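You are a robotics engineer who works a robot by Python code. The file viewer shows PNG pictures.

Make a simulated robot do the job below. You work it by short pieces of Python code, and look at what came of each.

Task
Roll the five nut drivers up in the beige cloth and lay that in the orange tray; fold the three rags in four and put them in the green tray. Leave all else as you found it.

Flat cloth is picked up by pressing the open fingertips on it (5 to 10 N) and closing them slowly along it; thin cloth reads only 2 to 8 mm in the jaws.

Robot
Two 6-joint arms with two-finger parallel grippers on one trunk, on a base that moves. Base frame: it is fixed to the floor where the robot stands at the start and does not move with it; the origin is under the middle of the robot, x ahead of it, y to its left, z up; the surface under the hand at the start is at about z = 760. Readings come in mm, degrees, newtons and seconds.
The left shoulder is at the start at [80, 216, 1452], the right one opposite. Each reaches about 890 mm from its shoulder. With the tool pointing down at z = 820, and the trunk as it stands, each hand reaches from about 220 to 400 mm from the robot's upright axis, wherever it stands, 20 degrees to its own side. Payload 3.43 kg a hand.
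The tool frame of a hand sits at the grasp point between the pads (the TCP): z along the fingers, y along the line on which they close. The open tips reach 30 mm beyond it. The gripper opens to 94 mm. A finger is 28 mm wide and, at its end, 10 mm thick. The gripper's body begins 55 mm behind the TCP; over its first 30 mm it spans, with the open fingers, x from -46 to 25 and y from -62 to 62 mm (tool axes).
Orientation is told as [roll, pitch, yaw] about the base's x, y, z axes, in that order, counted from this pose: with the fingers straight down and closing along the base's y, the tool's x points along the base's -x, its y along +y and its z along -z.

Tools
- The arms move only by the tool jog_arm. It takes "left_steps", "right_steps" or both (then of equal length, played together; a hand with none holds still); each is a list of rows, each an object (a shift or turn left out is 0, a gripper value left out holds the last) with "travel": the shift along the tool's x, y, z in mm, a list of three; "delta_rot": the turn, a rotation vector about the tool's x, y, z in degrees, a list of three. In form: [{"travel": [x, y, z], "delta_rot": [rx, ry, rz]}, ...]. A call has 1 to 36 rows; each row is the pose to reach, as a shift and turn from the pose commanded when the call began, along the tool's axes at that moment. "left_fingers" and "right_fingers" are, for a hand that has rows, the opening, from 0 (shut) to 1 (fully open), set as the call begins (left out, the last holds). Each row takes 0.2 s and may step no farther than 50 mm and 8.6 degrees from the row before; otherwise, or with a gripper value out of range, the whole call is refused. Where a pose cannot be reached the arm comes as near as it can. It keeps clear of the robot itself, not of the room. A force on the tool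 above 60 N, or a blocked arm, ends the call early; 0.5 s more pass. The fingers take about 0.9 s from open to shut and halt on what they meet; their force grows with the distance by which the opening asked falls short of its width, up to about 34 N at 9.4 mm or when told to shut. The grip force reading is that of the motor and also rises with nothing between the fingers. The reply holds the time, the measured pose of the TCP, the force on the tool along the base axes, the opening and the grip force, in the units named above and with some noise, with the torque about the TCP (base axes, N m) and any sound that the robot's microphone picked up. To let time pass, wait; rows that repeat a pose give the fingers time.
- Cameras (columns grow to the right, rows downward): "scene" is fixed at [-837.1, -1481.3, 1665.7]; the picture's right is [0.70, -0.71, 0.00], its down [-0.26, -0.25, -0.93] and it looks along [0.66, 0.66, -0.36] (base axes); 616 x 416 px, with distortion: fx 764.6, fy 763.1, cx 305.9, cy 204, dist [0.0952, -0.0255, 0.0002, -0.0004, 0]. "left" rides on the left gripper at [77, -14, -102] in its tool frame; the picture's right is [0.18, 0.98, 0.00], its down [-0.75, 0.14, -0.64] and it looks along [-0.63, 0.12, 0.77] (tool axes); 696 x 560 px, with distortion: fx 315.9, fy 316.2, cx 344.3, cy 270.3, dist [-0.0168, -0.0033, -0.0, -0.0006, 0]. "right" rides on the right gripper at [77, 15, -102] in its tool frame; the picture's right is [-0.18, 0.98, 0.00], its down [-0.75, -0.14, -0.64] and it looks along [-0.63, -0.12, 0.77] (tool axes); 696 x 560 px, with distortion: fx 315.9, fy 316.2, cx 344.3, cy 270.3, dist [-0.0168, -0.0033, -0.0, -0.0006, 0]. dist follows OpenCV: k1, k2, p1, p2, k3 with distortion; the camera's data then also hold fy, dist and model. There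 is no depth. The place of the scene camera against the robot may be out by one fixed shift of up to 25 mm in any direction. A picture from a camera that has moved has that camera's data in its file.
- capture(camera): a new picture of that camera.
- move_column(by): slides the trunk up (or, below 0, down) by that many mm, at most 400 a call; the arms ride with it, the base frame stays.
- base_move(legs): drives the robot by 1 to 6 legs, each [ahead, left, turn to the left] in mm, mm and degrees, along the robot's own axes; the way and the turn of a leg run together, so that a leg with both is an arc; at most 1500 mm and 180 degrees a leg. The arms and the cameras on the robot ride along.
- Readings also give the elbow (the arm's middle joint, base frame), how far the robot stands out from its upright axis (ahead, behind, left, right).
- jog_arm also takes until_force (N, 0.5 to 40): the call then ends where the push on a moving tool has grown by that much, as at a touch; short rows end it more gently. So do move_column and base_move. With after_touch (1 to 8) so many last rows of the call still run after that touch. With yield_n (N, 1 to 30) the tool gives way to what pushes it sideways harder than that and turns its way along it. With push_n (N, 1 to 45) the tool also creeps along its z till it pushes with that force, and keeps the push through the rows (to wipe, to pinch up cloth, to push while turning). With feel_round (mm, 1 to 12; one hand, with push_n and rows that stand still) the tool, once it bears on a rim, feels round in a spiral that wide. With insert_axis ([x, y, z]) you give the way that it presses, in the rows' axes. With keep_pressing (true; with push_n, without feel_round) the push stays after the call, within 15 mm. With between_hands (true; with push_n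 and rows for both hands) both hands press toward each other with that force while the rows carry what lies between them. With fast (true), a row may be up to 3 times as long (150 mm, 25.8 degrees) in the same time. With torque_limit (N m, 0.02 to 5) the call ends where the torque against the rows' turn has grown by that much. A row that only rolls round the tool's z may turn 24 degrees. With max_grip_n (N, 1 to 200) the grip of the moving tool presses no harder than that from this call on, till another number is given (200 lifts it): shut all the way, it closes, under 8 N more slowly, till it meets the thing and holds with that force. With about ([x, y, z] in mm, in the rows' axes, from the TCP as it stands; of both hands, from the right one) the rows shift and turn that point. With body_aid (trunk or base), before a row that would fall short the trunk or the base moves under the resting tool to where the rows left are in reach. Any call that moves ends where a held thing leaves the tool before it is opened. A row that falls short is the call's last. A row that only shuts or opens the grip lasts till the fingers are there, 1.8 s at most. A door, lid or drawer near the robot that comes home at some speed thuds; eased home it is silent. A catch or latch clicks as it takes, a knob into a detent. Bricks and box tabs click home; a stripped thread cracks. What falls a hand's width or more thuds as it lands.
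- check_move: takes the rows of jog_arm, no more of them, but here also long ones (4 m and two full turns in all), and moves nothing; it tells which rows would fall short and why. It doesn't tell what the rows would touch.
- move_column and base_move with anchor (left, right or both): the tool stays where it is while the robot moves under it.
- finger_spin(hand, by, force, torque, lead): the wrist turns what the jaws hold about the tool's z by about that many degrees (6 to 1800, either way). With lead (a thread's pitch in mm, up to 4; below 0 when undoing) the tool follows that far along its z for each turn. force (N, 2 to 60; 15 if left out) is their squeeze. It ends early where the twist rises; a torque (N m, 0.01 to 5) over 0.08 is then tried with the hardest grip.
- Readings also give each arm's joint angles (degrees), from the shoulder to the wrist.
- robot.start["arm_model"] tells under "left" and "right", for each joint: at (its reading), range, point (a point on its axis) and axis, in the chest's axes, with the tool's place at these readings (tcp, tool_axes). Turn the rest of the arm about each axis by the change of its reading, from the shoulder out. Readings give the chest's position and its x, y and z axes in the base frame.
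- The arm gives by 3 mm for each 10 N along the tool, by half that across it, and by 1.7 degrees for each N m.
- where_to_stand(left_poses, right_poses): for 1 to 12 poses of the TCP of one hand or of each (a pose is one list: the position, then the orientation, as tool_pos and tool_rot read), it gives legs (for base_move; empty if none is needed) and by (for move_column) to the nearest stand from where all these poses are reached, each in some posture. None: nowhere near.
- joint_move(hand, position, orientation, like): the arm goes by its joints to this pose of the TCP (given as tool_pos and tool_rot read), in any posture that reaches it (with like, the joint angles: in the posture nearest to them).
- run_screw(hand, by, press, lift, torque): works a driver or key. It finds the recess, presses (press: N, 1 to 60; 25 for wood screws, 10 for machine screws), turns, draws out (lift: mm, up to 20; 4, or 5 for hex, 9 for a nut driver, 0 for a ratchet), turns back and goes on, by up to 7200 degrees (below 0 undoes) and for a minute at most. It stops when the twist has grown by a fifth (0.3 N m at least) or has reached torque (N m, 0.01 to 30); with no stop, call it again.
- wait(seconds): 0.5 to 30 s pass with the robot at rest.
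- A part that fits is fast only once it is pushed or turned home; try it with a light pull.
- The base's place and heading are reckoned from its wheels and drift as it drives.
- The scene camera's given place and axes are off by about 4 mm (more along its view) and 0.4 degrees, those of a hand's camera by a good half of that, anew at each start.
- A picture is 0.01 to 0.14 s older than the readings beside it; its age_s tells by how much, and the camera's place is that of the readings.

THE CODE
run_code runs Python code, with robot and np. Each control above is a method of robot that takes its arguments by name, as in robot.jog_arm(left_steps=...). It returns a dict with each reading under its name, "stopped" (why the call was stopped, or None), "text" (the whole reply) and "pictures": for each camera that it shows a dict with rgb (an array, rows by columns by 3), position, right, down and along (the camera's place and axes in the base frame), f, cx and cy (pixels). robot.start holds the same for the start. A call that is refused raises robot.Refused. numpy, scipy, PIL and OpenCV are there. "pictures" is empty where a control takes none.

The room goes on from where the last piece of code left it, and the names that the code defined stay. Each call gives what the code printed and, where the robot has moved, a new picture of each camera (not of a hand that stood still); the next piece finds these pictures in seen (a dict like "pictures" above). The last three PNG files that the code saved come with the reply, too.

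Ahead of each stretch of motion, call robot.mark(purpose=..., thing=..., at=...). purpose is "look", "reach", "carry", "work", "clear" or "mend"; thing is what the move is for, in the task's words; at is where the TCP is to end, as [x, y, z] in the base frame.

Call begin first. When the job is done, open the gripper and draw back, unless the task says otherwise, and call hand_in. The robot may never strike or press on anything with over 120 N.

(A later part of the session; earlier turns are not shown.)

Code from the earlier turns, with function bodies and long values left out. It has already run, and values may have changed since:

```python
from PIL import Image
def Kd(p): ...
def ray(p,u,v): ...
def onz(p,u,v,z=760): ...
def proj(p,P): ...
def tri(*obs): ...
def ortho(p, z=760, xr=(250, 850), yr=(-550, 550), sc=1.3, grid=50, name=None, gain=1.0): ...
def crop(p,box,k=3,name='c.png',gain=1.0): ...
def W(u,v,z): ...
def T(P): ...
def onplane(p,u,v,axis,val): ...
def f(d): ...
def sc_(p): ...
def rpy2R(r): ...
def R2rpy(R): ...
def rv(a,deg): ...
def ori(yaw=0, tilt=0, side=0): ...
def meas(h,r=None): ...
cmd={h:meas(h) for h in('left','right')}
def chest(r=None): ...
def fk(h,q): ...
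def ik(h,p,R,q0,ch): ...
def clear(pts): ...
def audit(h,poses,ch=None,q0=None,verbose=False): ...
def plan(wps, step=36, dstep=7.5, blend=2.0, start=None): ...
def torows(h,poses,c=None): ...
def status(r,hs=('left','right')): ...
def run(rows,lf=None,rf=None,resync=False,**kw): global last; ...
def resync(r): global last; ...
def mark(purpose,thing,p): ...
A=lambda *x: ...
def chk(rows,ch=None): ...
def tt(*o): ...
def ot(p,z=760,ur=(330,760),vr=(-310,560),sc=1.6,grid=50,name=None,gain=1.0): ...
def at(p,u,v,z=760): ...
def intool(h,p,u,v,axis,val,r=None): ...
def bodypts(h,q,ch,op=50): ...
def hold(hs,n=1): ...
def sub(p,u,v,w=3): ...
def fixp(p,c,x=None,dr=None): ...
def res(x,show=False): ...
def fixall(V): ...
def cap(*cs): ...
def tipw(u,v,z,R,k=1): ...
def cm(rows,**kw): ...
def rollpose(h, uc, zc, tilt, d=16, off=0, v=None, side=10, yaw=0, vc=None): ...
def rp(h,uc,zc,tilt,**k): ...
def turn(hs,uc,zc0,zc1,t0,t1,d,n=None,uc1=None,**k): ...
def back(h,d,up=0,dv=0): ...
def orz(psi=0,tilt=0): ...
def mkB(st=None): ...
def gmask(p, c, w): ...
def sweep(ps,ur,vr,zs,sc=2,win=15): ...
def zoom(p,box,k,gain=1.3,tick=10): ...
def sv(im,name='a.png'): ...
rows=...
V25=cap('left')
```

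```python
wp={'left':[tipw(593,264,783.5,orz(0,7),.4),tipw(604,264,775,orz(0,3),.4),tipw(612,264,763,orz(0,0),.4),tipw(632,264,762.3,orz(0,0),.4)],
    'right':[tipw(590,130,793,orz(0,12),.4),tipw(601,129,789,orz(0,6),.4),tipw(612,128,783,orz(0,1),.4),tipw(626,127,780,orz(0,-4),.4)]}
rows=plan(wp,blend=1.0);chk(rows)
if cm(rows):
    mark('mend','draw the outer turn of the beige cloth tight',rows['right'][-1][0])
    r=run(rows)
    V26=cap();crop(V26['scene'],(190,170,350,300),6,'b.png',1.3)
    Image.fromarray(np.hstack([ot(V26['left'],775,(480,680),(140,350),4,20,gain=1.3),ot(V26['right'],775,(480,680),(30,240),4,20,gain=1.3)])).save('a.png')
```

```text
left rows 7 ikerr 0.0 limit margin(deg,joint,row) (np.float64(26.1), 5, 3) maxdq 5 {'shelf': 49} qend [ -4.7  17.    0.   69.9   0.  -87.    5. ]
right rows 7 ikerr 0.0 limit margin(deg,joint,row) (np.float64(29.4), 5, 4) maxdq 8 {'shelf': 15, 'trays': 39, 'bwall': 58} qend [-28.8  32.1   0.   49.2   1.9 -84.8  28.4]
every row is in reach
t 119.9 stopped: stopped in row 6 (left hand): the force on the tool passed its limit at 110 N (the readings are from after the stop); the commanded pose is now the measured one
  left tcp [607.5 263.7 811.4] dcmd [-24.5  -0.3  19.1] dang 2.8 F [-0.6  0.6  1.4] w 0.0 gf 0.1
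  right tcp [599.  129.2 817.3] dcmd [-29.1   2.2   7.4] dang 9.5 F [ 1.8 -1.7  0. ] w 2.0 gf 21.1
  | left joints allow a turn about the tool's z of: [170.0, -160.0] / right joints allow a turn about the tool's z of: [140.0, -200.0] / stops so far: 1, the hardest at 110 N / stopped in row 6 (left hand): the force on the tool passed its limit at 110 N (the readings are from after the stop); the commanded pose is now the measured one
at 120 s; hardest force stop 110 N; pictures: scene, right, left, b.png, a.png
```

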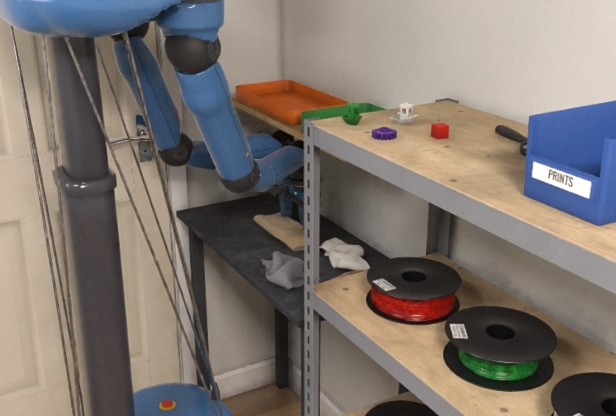

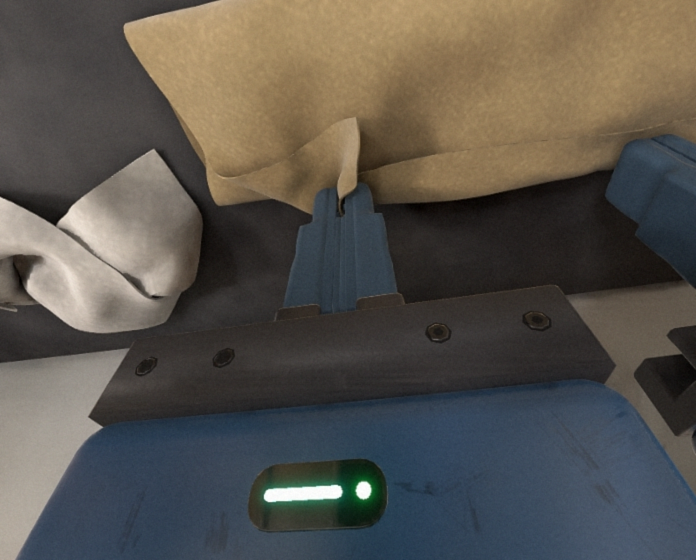

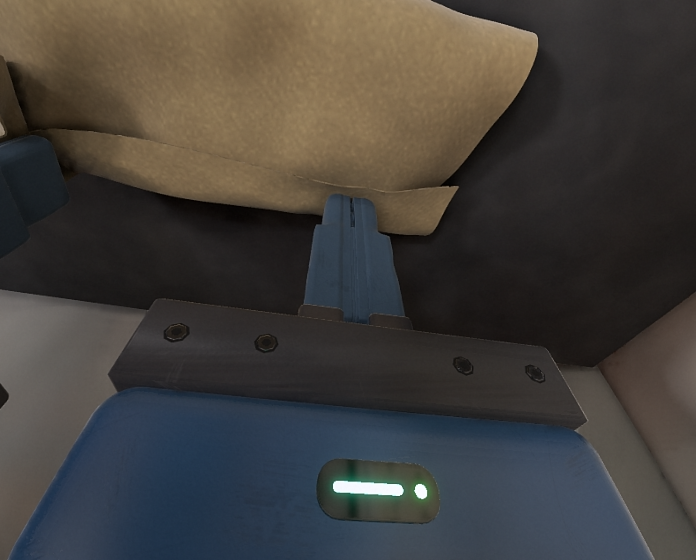

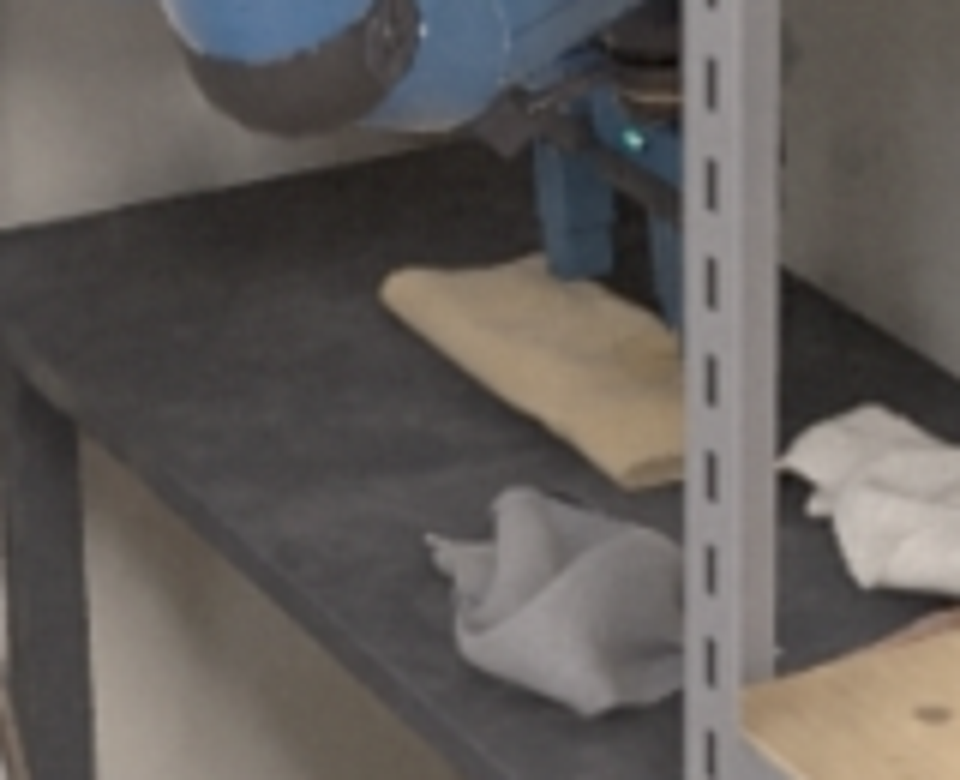

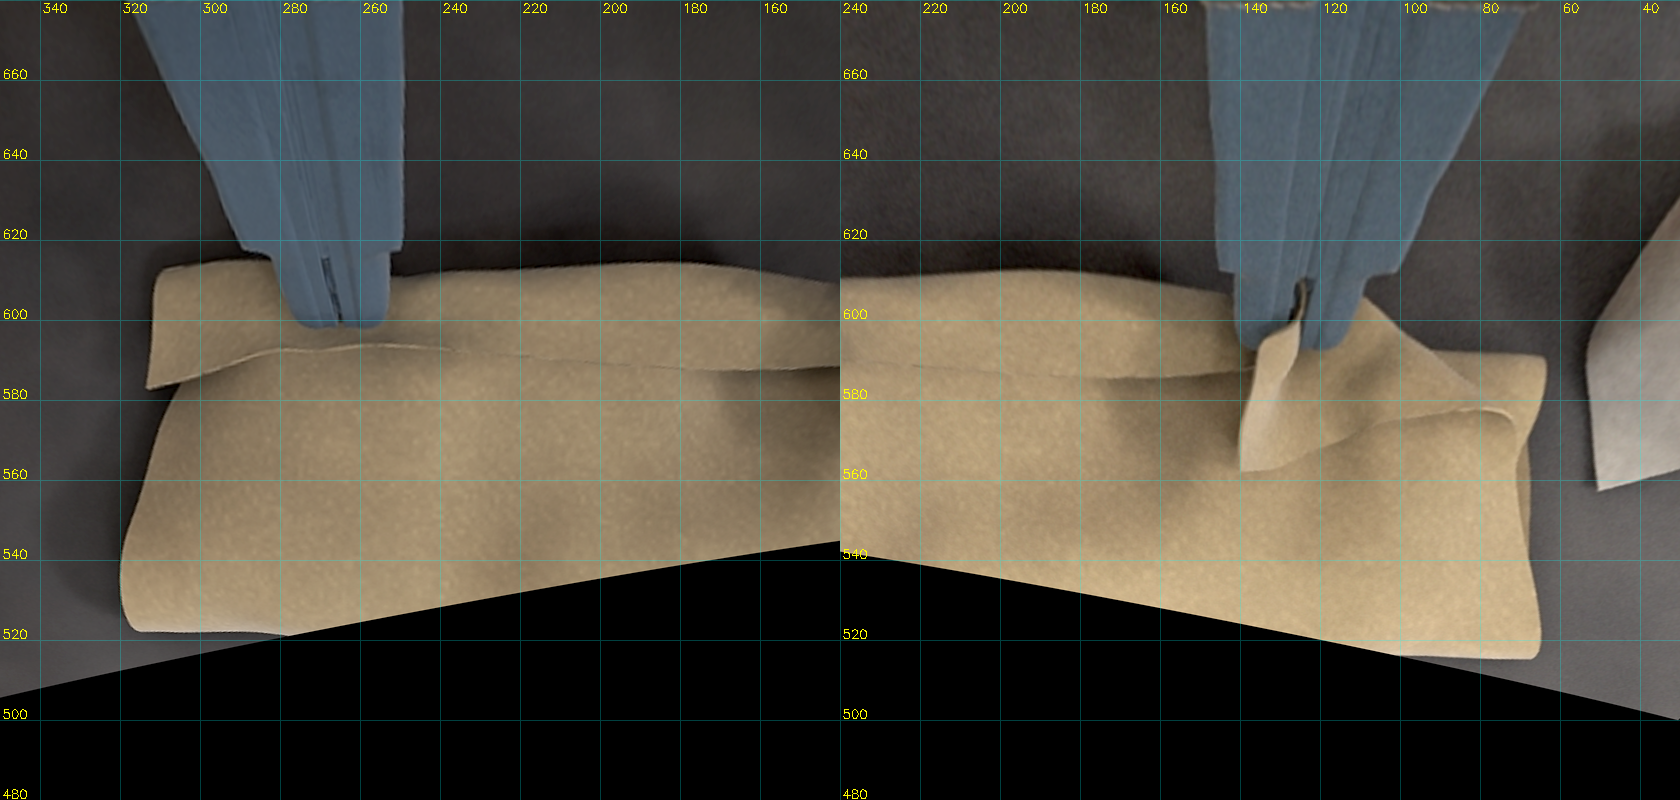

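```python
wp={'left':[tipw(608,266,808,orz(0,4),.6),tipw(590,340,820,orz(-8,12)),tipw(550,375,825,orz(-15,18)),tipw(520,378,830,orz(-18,22)),tipw(500,378,830,orz(-20,22)),tipw(495,378,830,orz(-20,22))],
    'right':[tipw(601,129,798,orz(0,6),.6),tipw(578,128,818,orz(0,10),.8),tipw(520,126,828,orz(0,17),.8),tipw(455,124,822,orz(1,22),.8),tipw(416,122,790,orz(3,22),.7),tipw(402,121,772,orz(3,22),.5)]}
rows=plan(wp,blend=1.5);chk(rows)
if cm(rows):
    mark('mend','open the loose outer turn of the beige cloth',rows['right'][-1][0])
    r=run(rows,lf=36)
    V27=cap();crop(V27['scene'],(190,170,350,300),6,'b.png',1.3)
    Image.fromarray(np.vstack([ot(V27['left'],765,(340,640),(40,360),2.6,20,gain=1.3),ot(V27['right'],765,(340,640),(40,360),2.6,20,gain=1.3)])).save('a.png')
```

```text
left rows 13 ikerr 0.0 limit margin(deg,joint,row) (np.float64(22.1), 5, 1) maxdq 9 {'shelf': 15, 'trays': 36, 'brL': 13} qend [ 24.2 -15.6   0.  115.9  15.1 -84.3 -43.3]
right rows 13 ikerr 0.0 limit margin(deg,joint,row) (np.float64(25.6), 5, 4) maxdq 6 {'shelf': 14, 'trays': 36} qend [-60.6 -11.7   0.  102.2 -18.7 -78.8  59.1]
every row is in reach
t 123.3 stopped: None
  left tcp [484.9 381.7 857.3] dcmd [ 0.5 -0.1 -0.5] dang 0.3 F [ 1.  -0.3  1.6] w 36.0 gf 0.1
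  right tcp [391.4 120.3 799.7] dcmd [ 0.6 -0.1 -0.1] dang 0.2 F [ 2.2 -0.5  1.3] w 2.0 gf 20.8
  | left joints allow a turn about the tool's z of: [120.0, -210.0] / right joints allow a turn about the tool's z of: [110.0, -230.0] / stops so far: 1, the hardest at 110 N
at 123 s; pictures: scene, right, left, b.png, a.png
```

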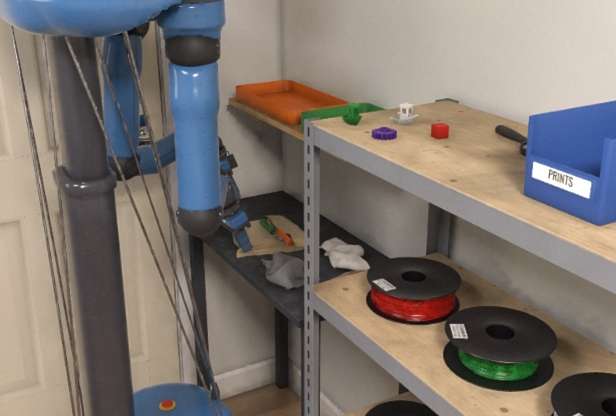

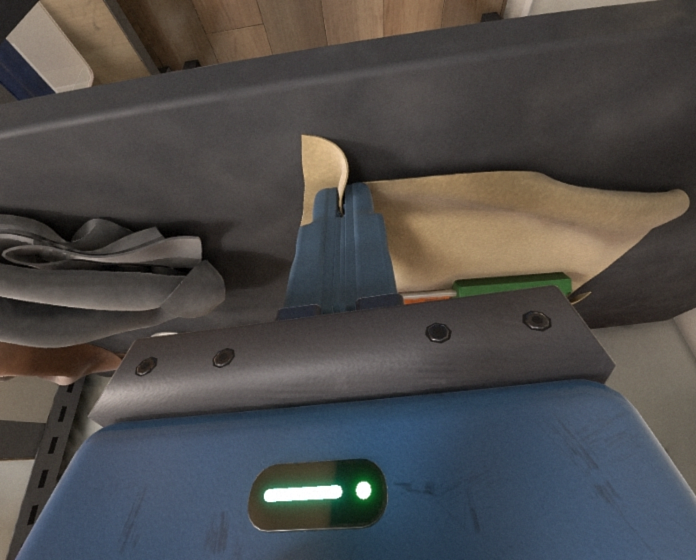

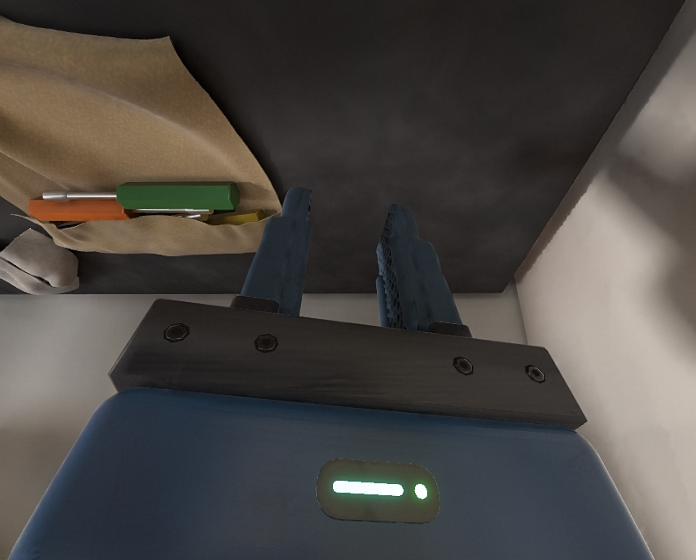

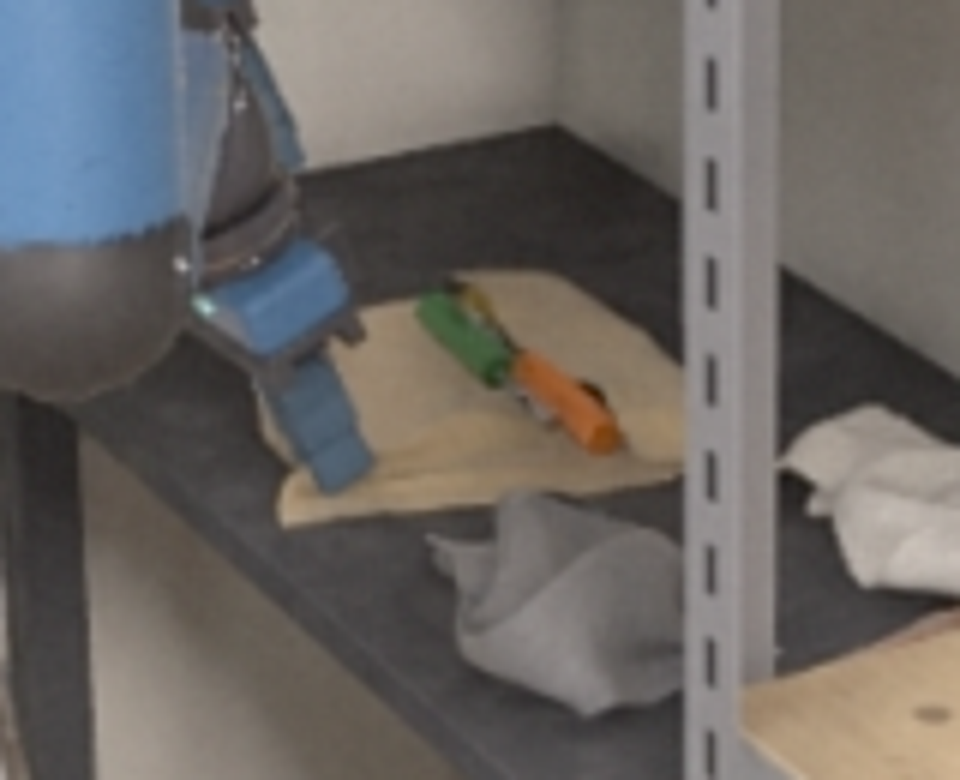

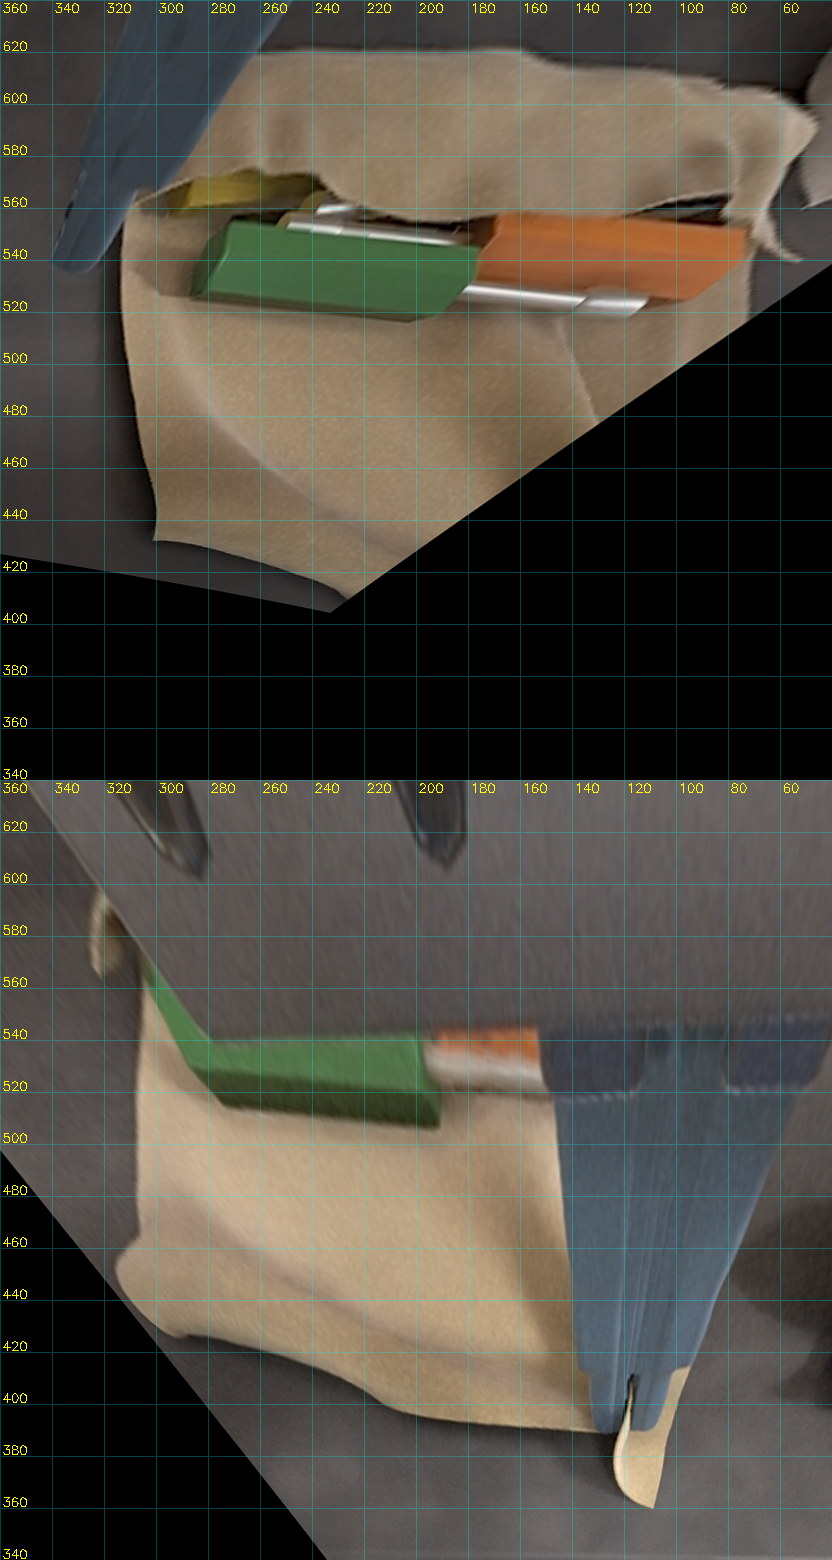

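```python
r=run(hold(('right',)),rf=34,max_grip_n=200)
wp={'left':[tipw(505,360,828,orz(-16,20)),tipw(535,300,822,orz(-6,14)),tipw(562,255,815,orz(0,10))],
    'right':[tipw(408,121,800,orz(3,20),.7),tipw(480,125,820,orz(1,15)),tipw(562,130,815,orz(0,10))]}
rows=plan(wp,blend=1.5);chk(rows)
if cm(rows):
    mark('mend','inner flap of the beige cloth',rows['left'][-1][0])
    r=run(rows)
    V28=cap();crop(V28['scene'],(190,170,350,300),6,'b.png',1.3)
    Image.fromarray(np.vstack([ot(V28['left'],778,(490,630),(40,340),4,20,gain=1.3),ot(V28['right'],778,(490,630),(40,340),4,20,gain=1.3)])).save('a.png')
```

```text
t 124.5 stopped: None
  right tcp [391.5 120.1 799.4] dcmd [ 0.7 -0.3 -0.4] dang 0.3 F [ 2.  -0.8  0.6] w 34.2 gf 0.1
  | right joints allow a turn about the tool's z of: [110.0, -230.0] / stops so far: 1, the hardest at 110 N
left rows 8 ikerr 0.0 limit margin(deg,joint,row) (np.float64(24.2), 5, 7) maxdq 11 {'shelf': 17, 'trays': 39} qend [ -7.8  -1.3   0.  102.1  -1.4 -90.8   7.9]
right rows 8 ikerr 0.0 limit margin(deg,joint,row) (np.float64(24.8), 5, 5) maxdq 6 {'shelf': 18, 'trays': 40} qend [-36.9  12.    0.   85.8  -6.  -89.8  36.3]
every row is in reach
t 126.6 stopped: None
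  left tcp [556.9 254.4 844.3] dcmd [ 0.1 -0.6 -0.2] dang 0.1 F [-0.7  1.4  3. ] w 36.0 gf 0.0
  right tcp [557.8 130.  844.8] dcmd [ 1.  -0.   0.3] dang 0.2 F [-0.5 -0.8 -0.3] w 34.2 gf 0.1
  | left joints allow a turn about the tool's z of: [180.0, -160.0] / right joints allow a turn about the tool's z of: [130.0, -200.0] / stops so far: 1, the hardest at 110 N
at 127 s; pictures: scene, right, left, b.png, a.png
```

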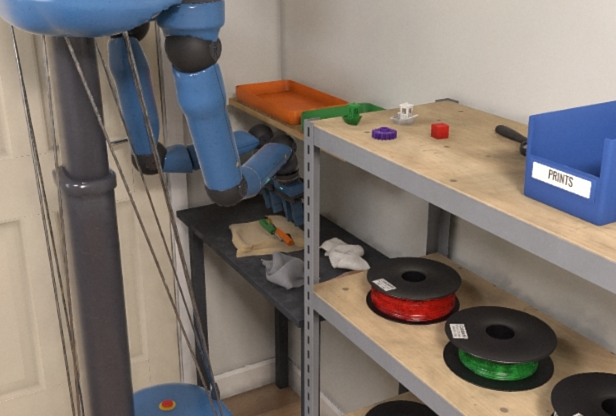

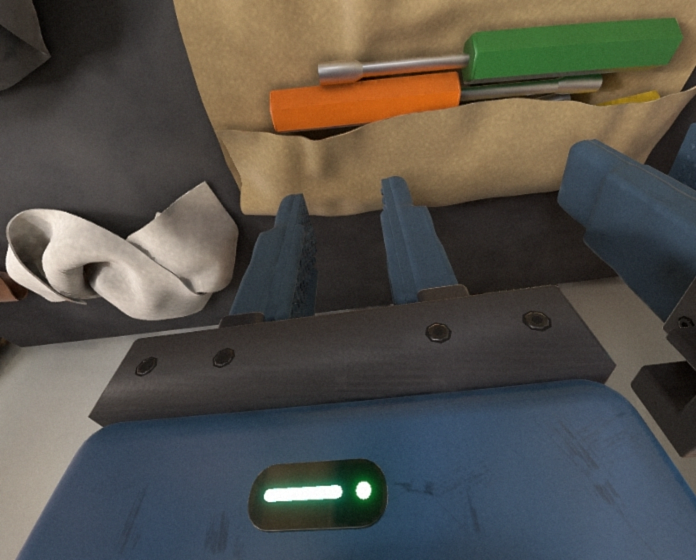

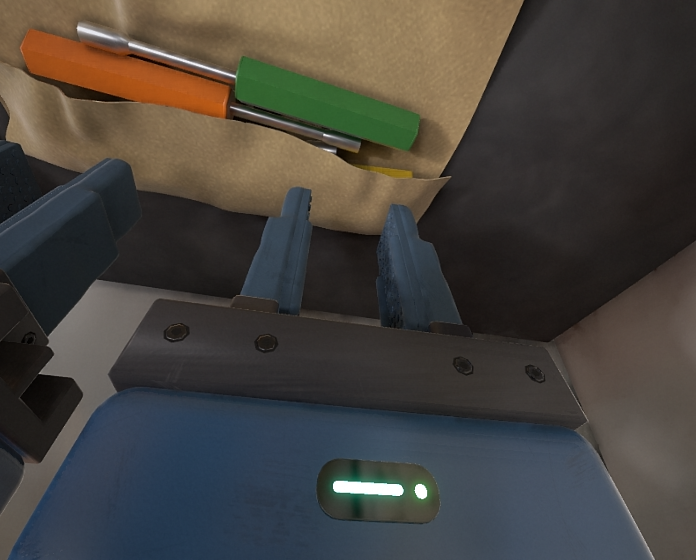

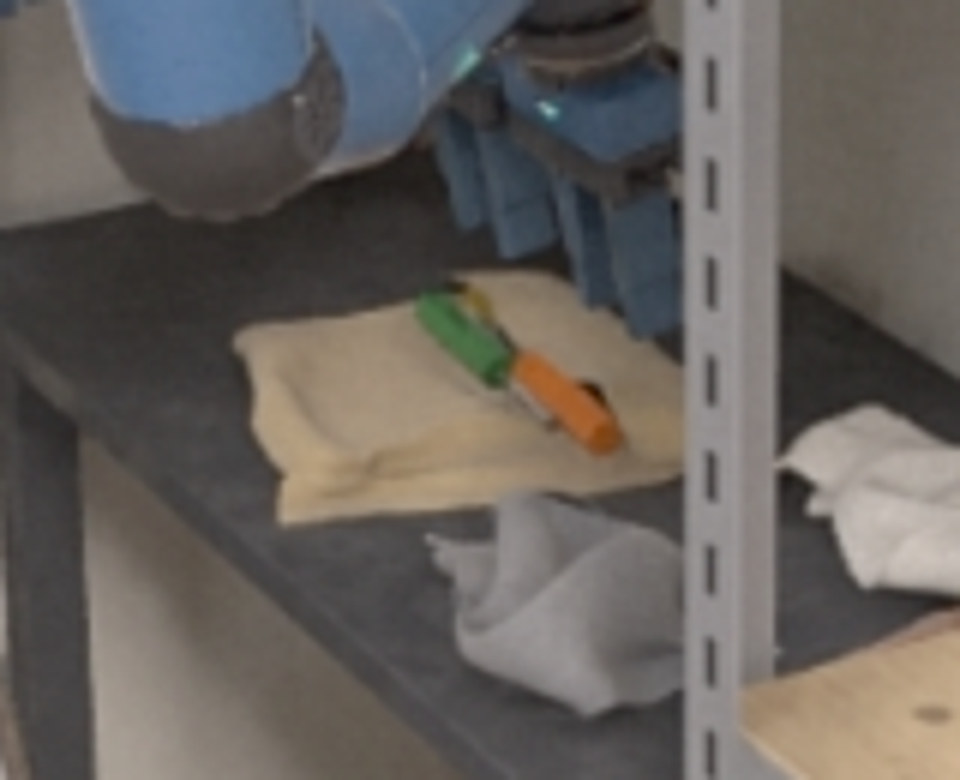

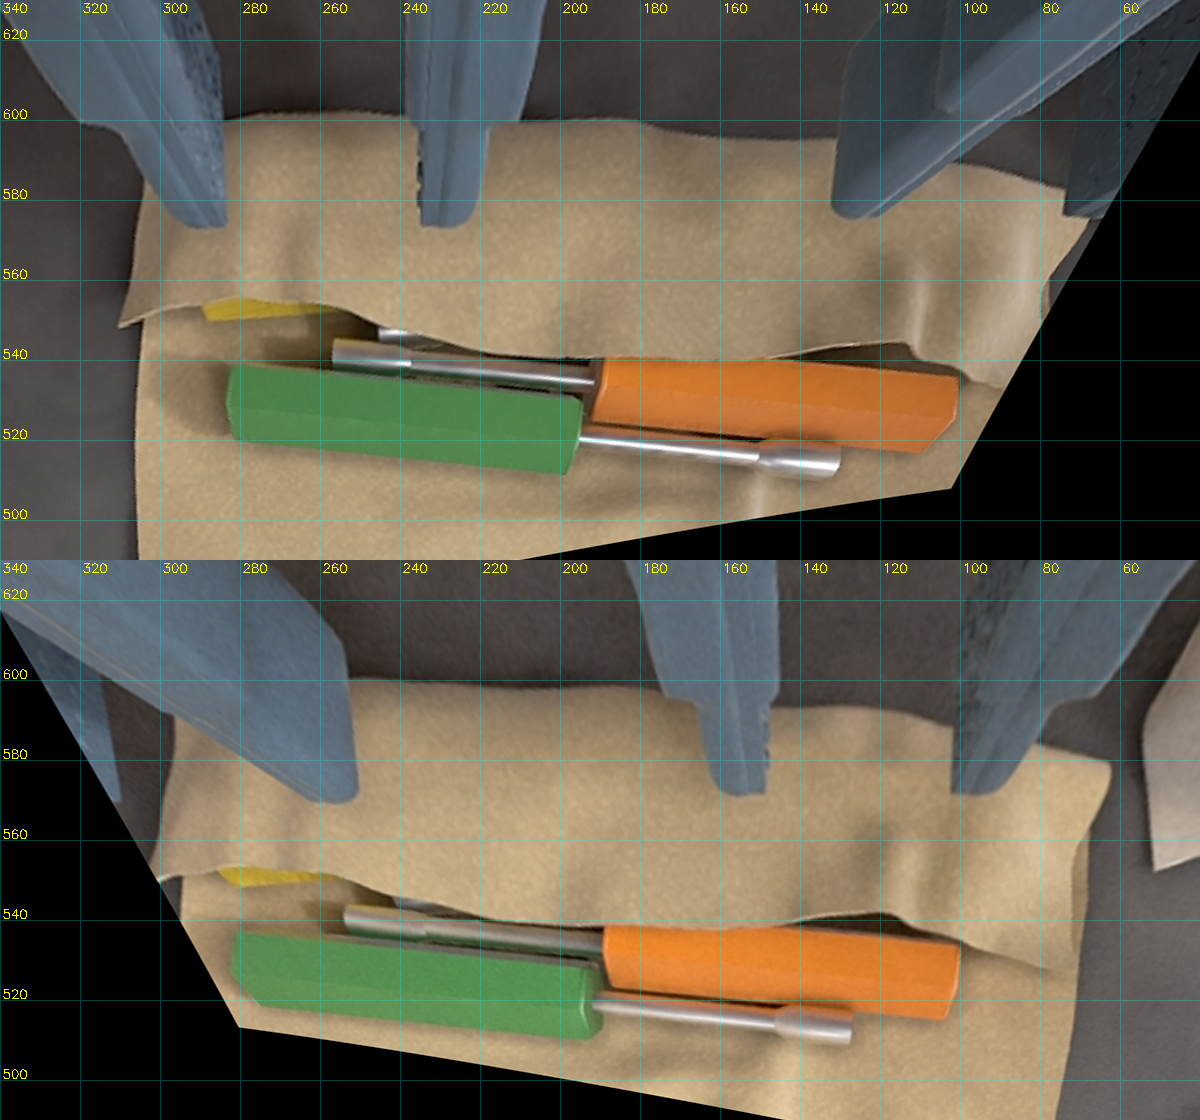

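```python
rows=plan({'left':[tipw(577,252,800,orz(-3,1),.5)],'right':[tipw(560,133,800,orz(-3,1),.5)]},blend=1.2);chk(rows)
if cm(rows):
    r=run(rows,lf=32,rf=32)
    rows={'left':[tipw(577,252,z,orz(-3,0))[:2] for z in (794,788,783,779)],'right':[tipw(560,133,z,orz(-3,0))[:2] for z in (794,788,783,779)]}
    r=run(rows,until_force=5)
    r=run(hold(('left','right'),4),push_n=7)
    V29=cap('left','right')
    sv(np.hstack([zoom(V29['left'],(250,110,450,280),4),zoom(V29['right'],(250,110,450,280),4)]))
```

```text
left rows 4 ikerr 0.0 limit margin(deg,joint,row) (np.float64(18.7), 5, 3) maxdq 4 {'shelf': 20, 'trays': 41} qend [ -7.2   6.8   0.   90.5  -0.1 -96.3   4.4]
right rows 4 ikerr 0.0 limit margin(deg,joint,row) (np.float64(22.1), 5, 3) maxdq 3 {'shelf': 20, 'trays': 41} qend [-34.7  17.2   0.   76.5  -0.6 -92.9  37.4]
every row is in reach
t 127.6 stopped: None
  left tcp [577.2 252.2 829.4] dcmd [ 0.7  0.2 -0.6] dang 0.4 F [-2.   2.1  3.2] w 32.2 gf 0.0
  right tcp [559.9 132.6 829.8] dcmd [ 0.5 -0.4 -0.2] dang 0.2 F [-0.1 -1.8  0.6] w 31.0 gf 0.2
  | left joints allow a turn about the tool's z of: [170.0, -160.0] / right joints allow a turn about the tool's z of: [130.0, -210.0] / stops so far: 1, the hardest at 110 N
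t 129.3 stopped: stopped in row 4 (left hand): the force on the tool changed by as much as was asked; the commanded pose now lies on the row's line, as far along as the tool got
  left tcp [577.6 252.  810.1] dcmd [ 0.6 -0.   1.1] dang 0.2 F [-0.8  1.2  4.3] w 32.2 gf 0.1
  right tcp [560.7 133.5 809.7] dcmd [0.7 0.5 0.7] dang 0.3 F [ 1.4 -0.9  0.9] w 31.0 gf 0.1
  | left joints allow a turn about the tool's z of: [170.0, -160.0] / right joints allow a turn about the tool's z of: [130.0, -210.0] / stops so far: 1, the hardest at 110 N / stopped in row 4 (left hand): the force on the tool changed by as much as was asked; the commanded pose now lies on the row's line, as far along as the tool got
t 130.5 stopped: None
  left tcp [577.1 251.7 809.8] dcmd [-0.5 -0.2 -0.3] dang 0.1 F [-0.4  1.4  8.7] w 32.2 gf 0.1
  right tcp [560.5 133.3 809.1] dcmd [-0.2 -0.1 -0.6] dang 0.2 F [ 1.4 -1.1  5.3] w 31.0 gf 0.0
  | left joints allow a turn about the tool's z of: [170.0, -160.0] / right joints allow a turn about the tool's z of: [130.0, -210.0] / stops so far: 1, the hardest at 110 N
at 130 s; pictures: scene, right, left, a.png
```

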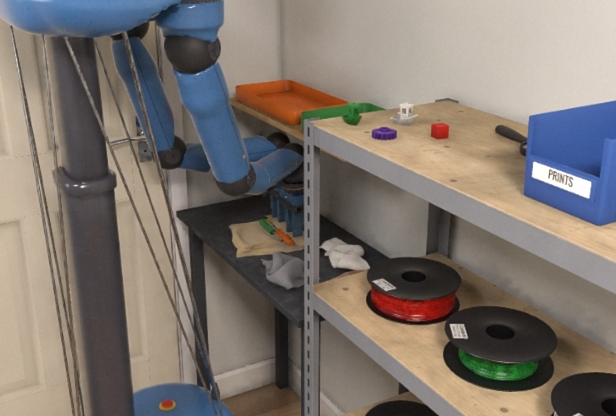

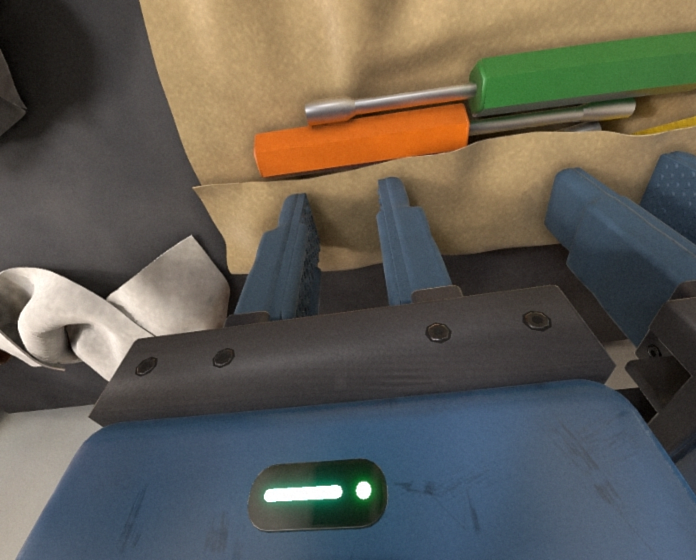

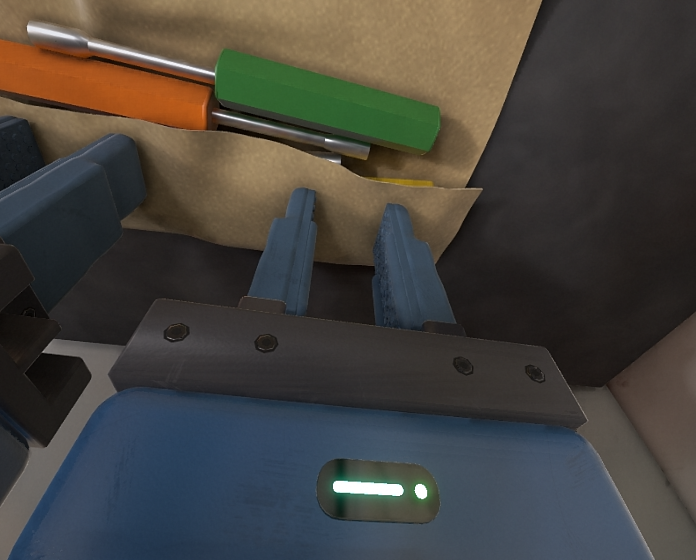

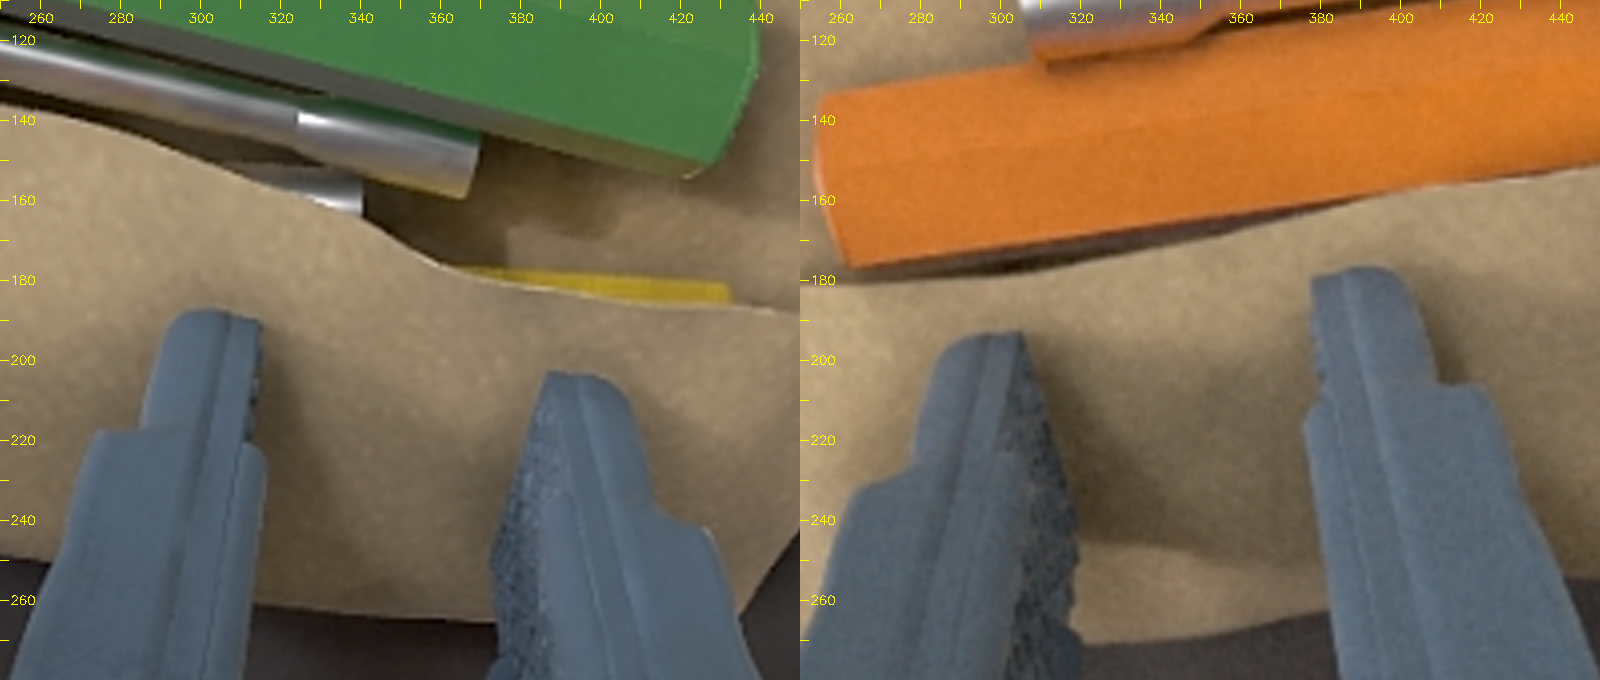

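```python
pl,Rl=cmd['left'];pr,Rr_=cmd['right']
ks=[0.3,1.5,3,4,4]
rows={'left':[(pl+A(0,-k,0),Rl) for k in ks],'right':[(pr+A(0,k,0),Rr_) for k in ks]}
if cm(rows):
    r=run(rows,lf=0,rf=0,push_n=7,max_grip_n=25)
```

```text
every row is in reach
t 136.8 stopped: None
  left tcp [577.1 247.8 809.9] dcmd [0.  0.1 0.1] dang 0.2 F [-0.5  2.7  8.1] w 4.6 gf 19.1
  right tcp [560.7 137.4 809.5] dcmd [0.2 0.1 0.4] dang 0.0 F [ 0.8 -2.7  7.9] w 0.0 gf 8.0
  | left joints allow a turn about the tool's z of: [170.0, -60.0] / right joints allow a turn about the tool's z of: [70.0, -210.0] / stops so far: 1, the hardest at 110 N
at 137 s; pictures: scene, right, left
```

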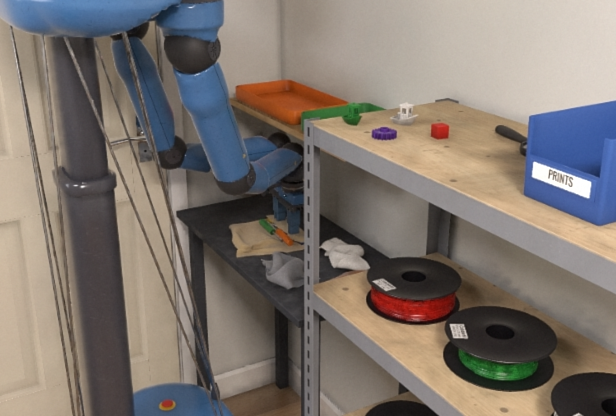

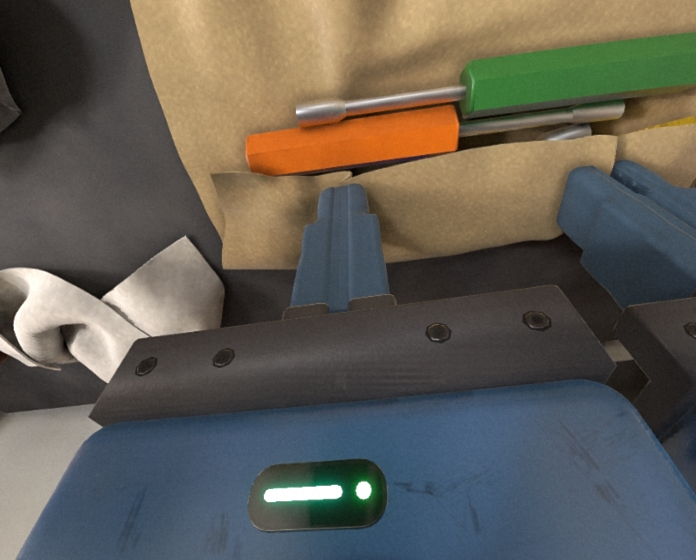

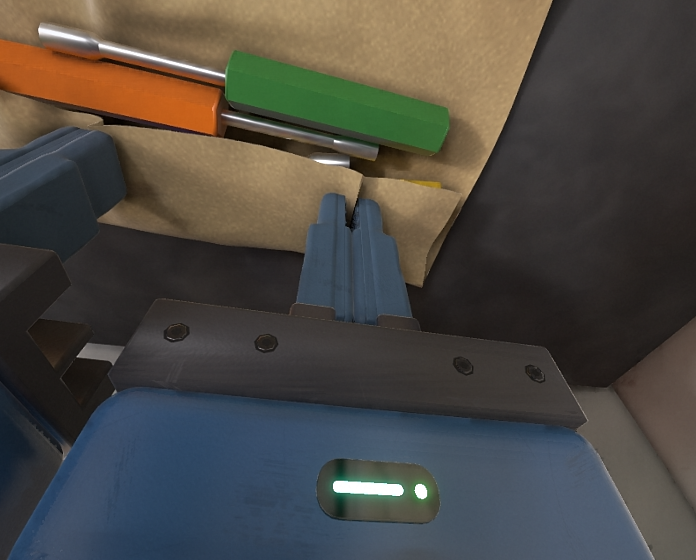

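```python
p,R=cmd['right']
r=run({'right':[(p+A(0,-1,4),R),(p+A(1,-3,8),R)]})
r=run({'right':[(p+A(1,-5,8),R)]},rf=35,max_grip_n=200)
V29=cap('right');sv(zoom(V29['right'],(200,110,500,280),4))
```

```text
t 137.6 stopped: None
  right tcp [560.9 133.8 814.8] dcmd [-0.9 -0.6 -2.7] dang 0.1 F [-0.2 -0.7 -1.5] w 0.0 gf 7.9
  | right joints allow a turn about the tool's z of: [60.0, -210.0] / stops so far: 1, the hardest at 110 N
t 138.4 stopped: None
  right tcp [560.9 132.3 814.9] dcmd [-0.9 -0.1 -2.6] dang 0.1 F [ 0.3 -1.5 -2. ] w 35.1 gf 0.1
  | right joints allow a turn about the tool's z of: [60.0, -210.0] / stops so far: 1, the hardest at 110 N
at 138 s; pictures: scene, right, a.png
```

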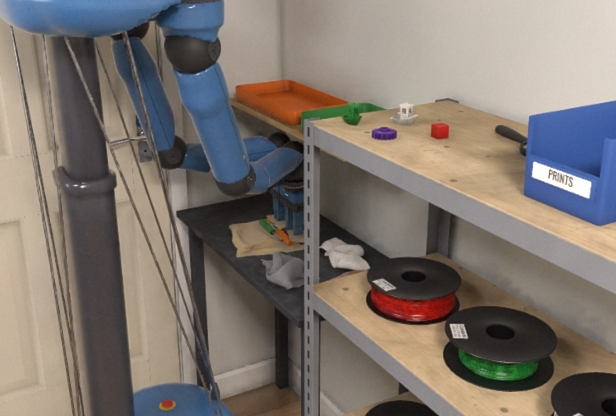

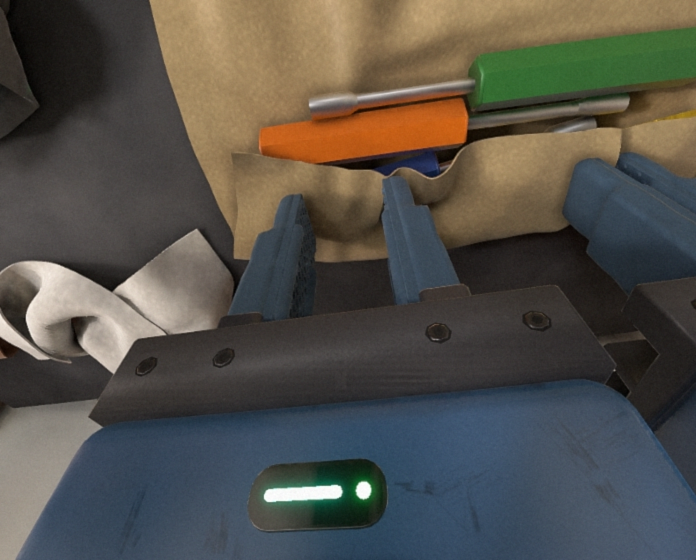

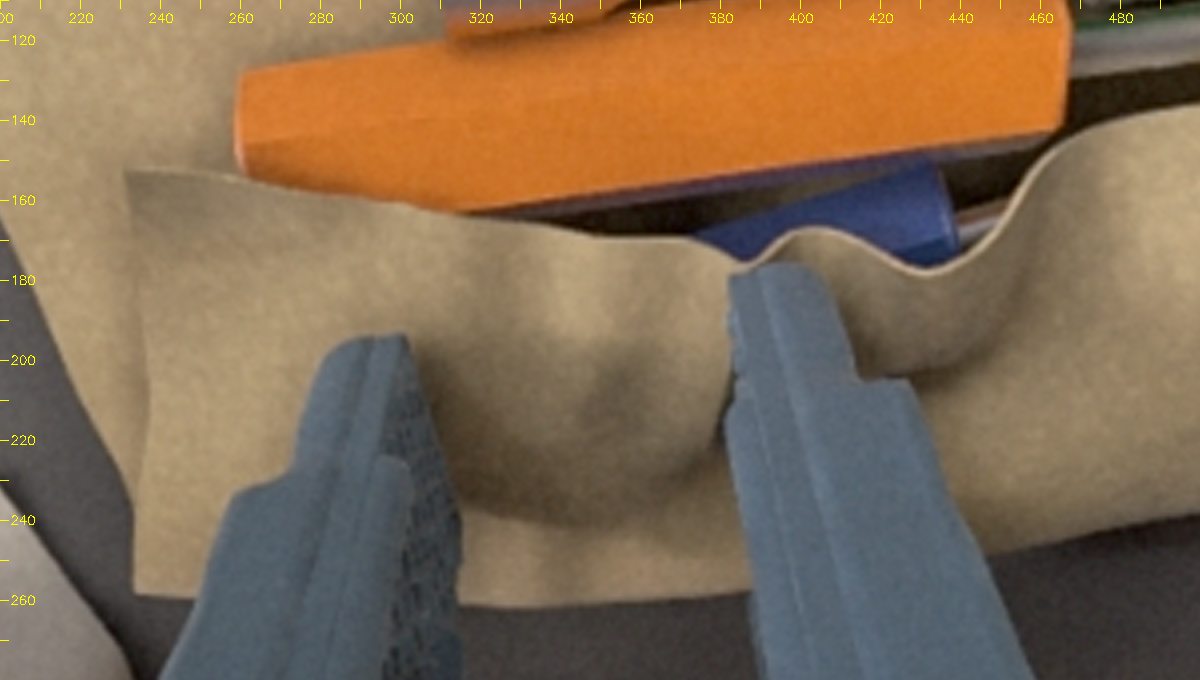

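```python
p_=V29['right'];print([at(p_,*q,772) for q in[(374,170),(432,152),(439,173)]],at(p_,578,125,768),at(p_,445,168,769))
rows={'right':[tipw(567,131,785,orz(4,0))[:2],tipw(571,131,784,orz(8,0))[:2],tipw(571,131,783,orz(8,0))[:2]]}
if cm(rows):
    r=run(rows)
    r=run(hold(('right',),5),push_n=7)
    V29=cap('right');sv(zoom(V29['right'],(200,110,500,280),4))
```

```text
[array([547.4, 148. , 772. ]), array([545.2, 175.3, 772. ]), array([556.1, 177.9, 772. ])] [549.5 240.8 768. ] [555.7 181.5 769. ]
every row is in reach
t 139.3 stopped: None
  right tcp [570.  130.6 810.3] dcmd [-1.  -0.4 -2.7] dang 0.5 F [-0.5  0.3  0.2] w 35.1 gf 0.0
  | right joints allow a turn about the tool's z of: [90.0, -190.0] / stops so far: 1, the hardest at 110 N
t 140.5 stopped: None
  right tcp [570.5 131.  809. ] dcmd [-0.5  0.  -4. ] dang 0.6 F [-1.4 -0.7  6.7] w 35.1 gf 0.1
  | right joints allow a turn about the tool's z of: [140.0, -190.0] / stops so far: 1, the hardest at 110 N
at 141 s; pictures: scene, right, a.png
```

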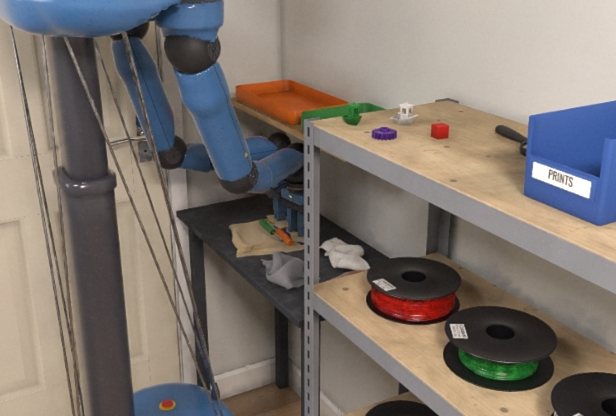

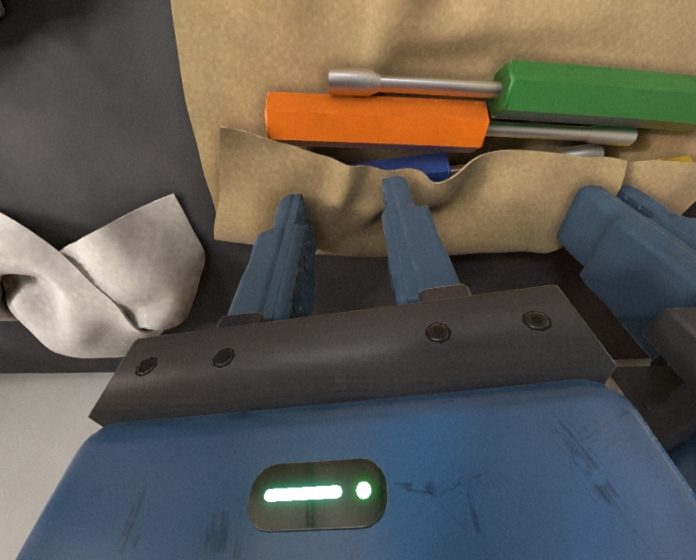

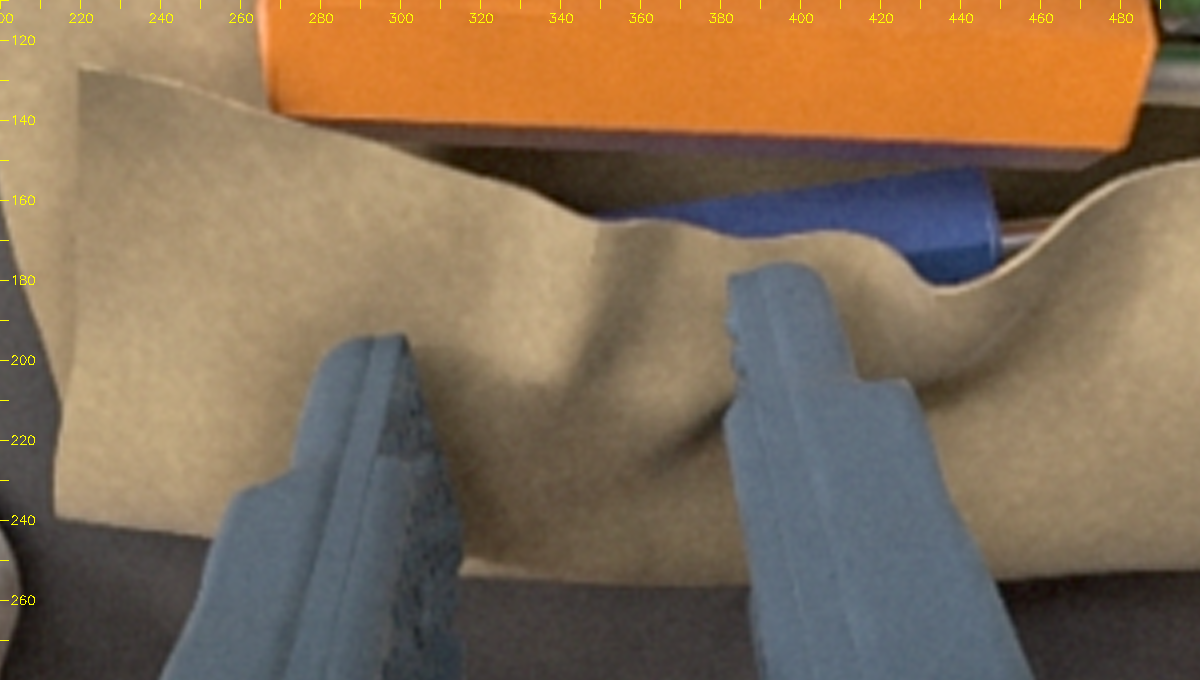

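```python
r=run(hold(('right',),3),rf=0,push_n=7,max_grip_n=25)
```

```text
t 142.7 stopped: None
  right tcp [570.2 131.6 809.1] dcmd [-0.3  0.5  0.1] dang 0.6 F [ 1.5 -0.9  7.3] w 2.0 gf 20.4
  | right joints allow a turn about the tool's z of: [140.0, -190.0] / stops so far: 1, the hardest at 110 N
at 143 s; pictures: scene, right
```

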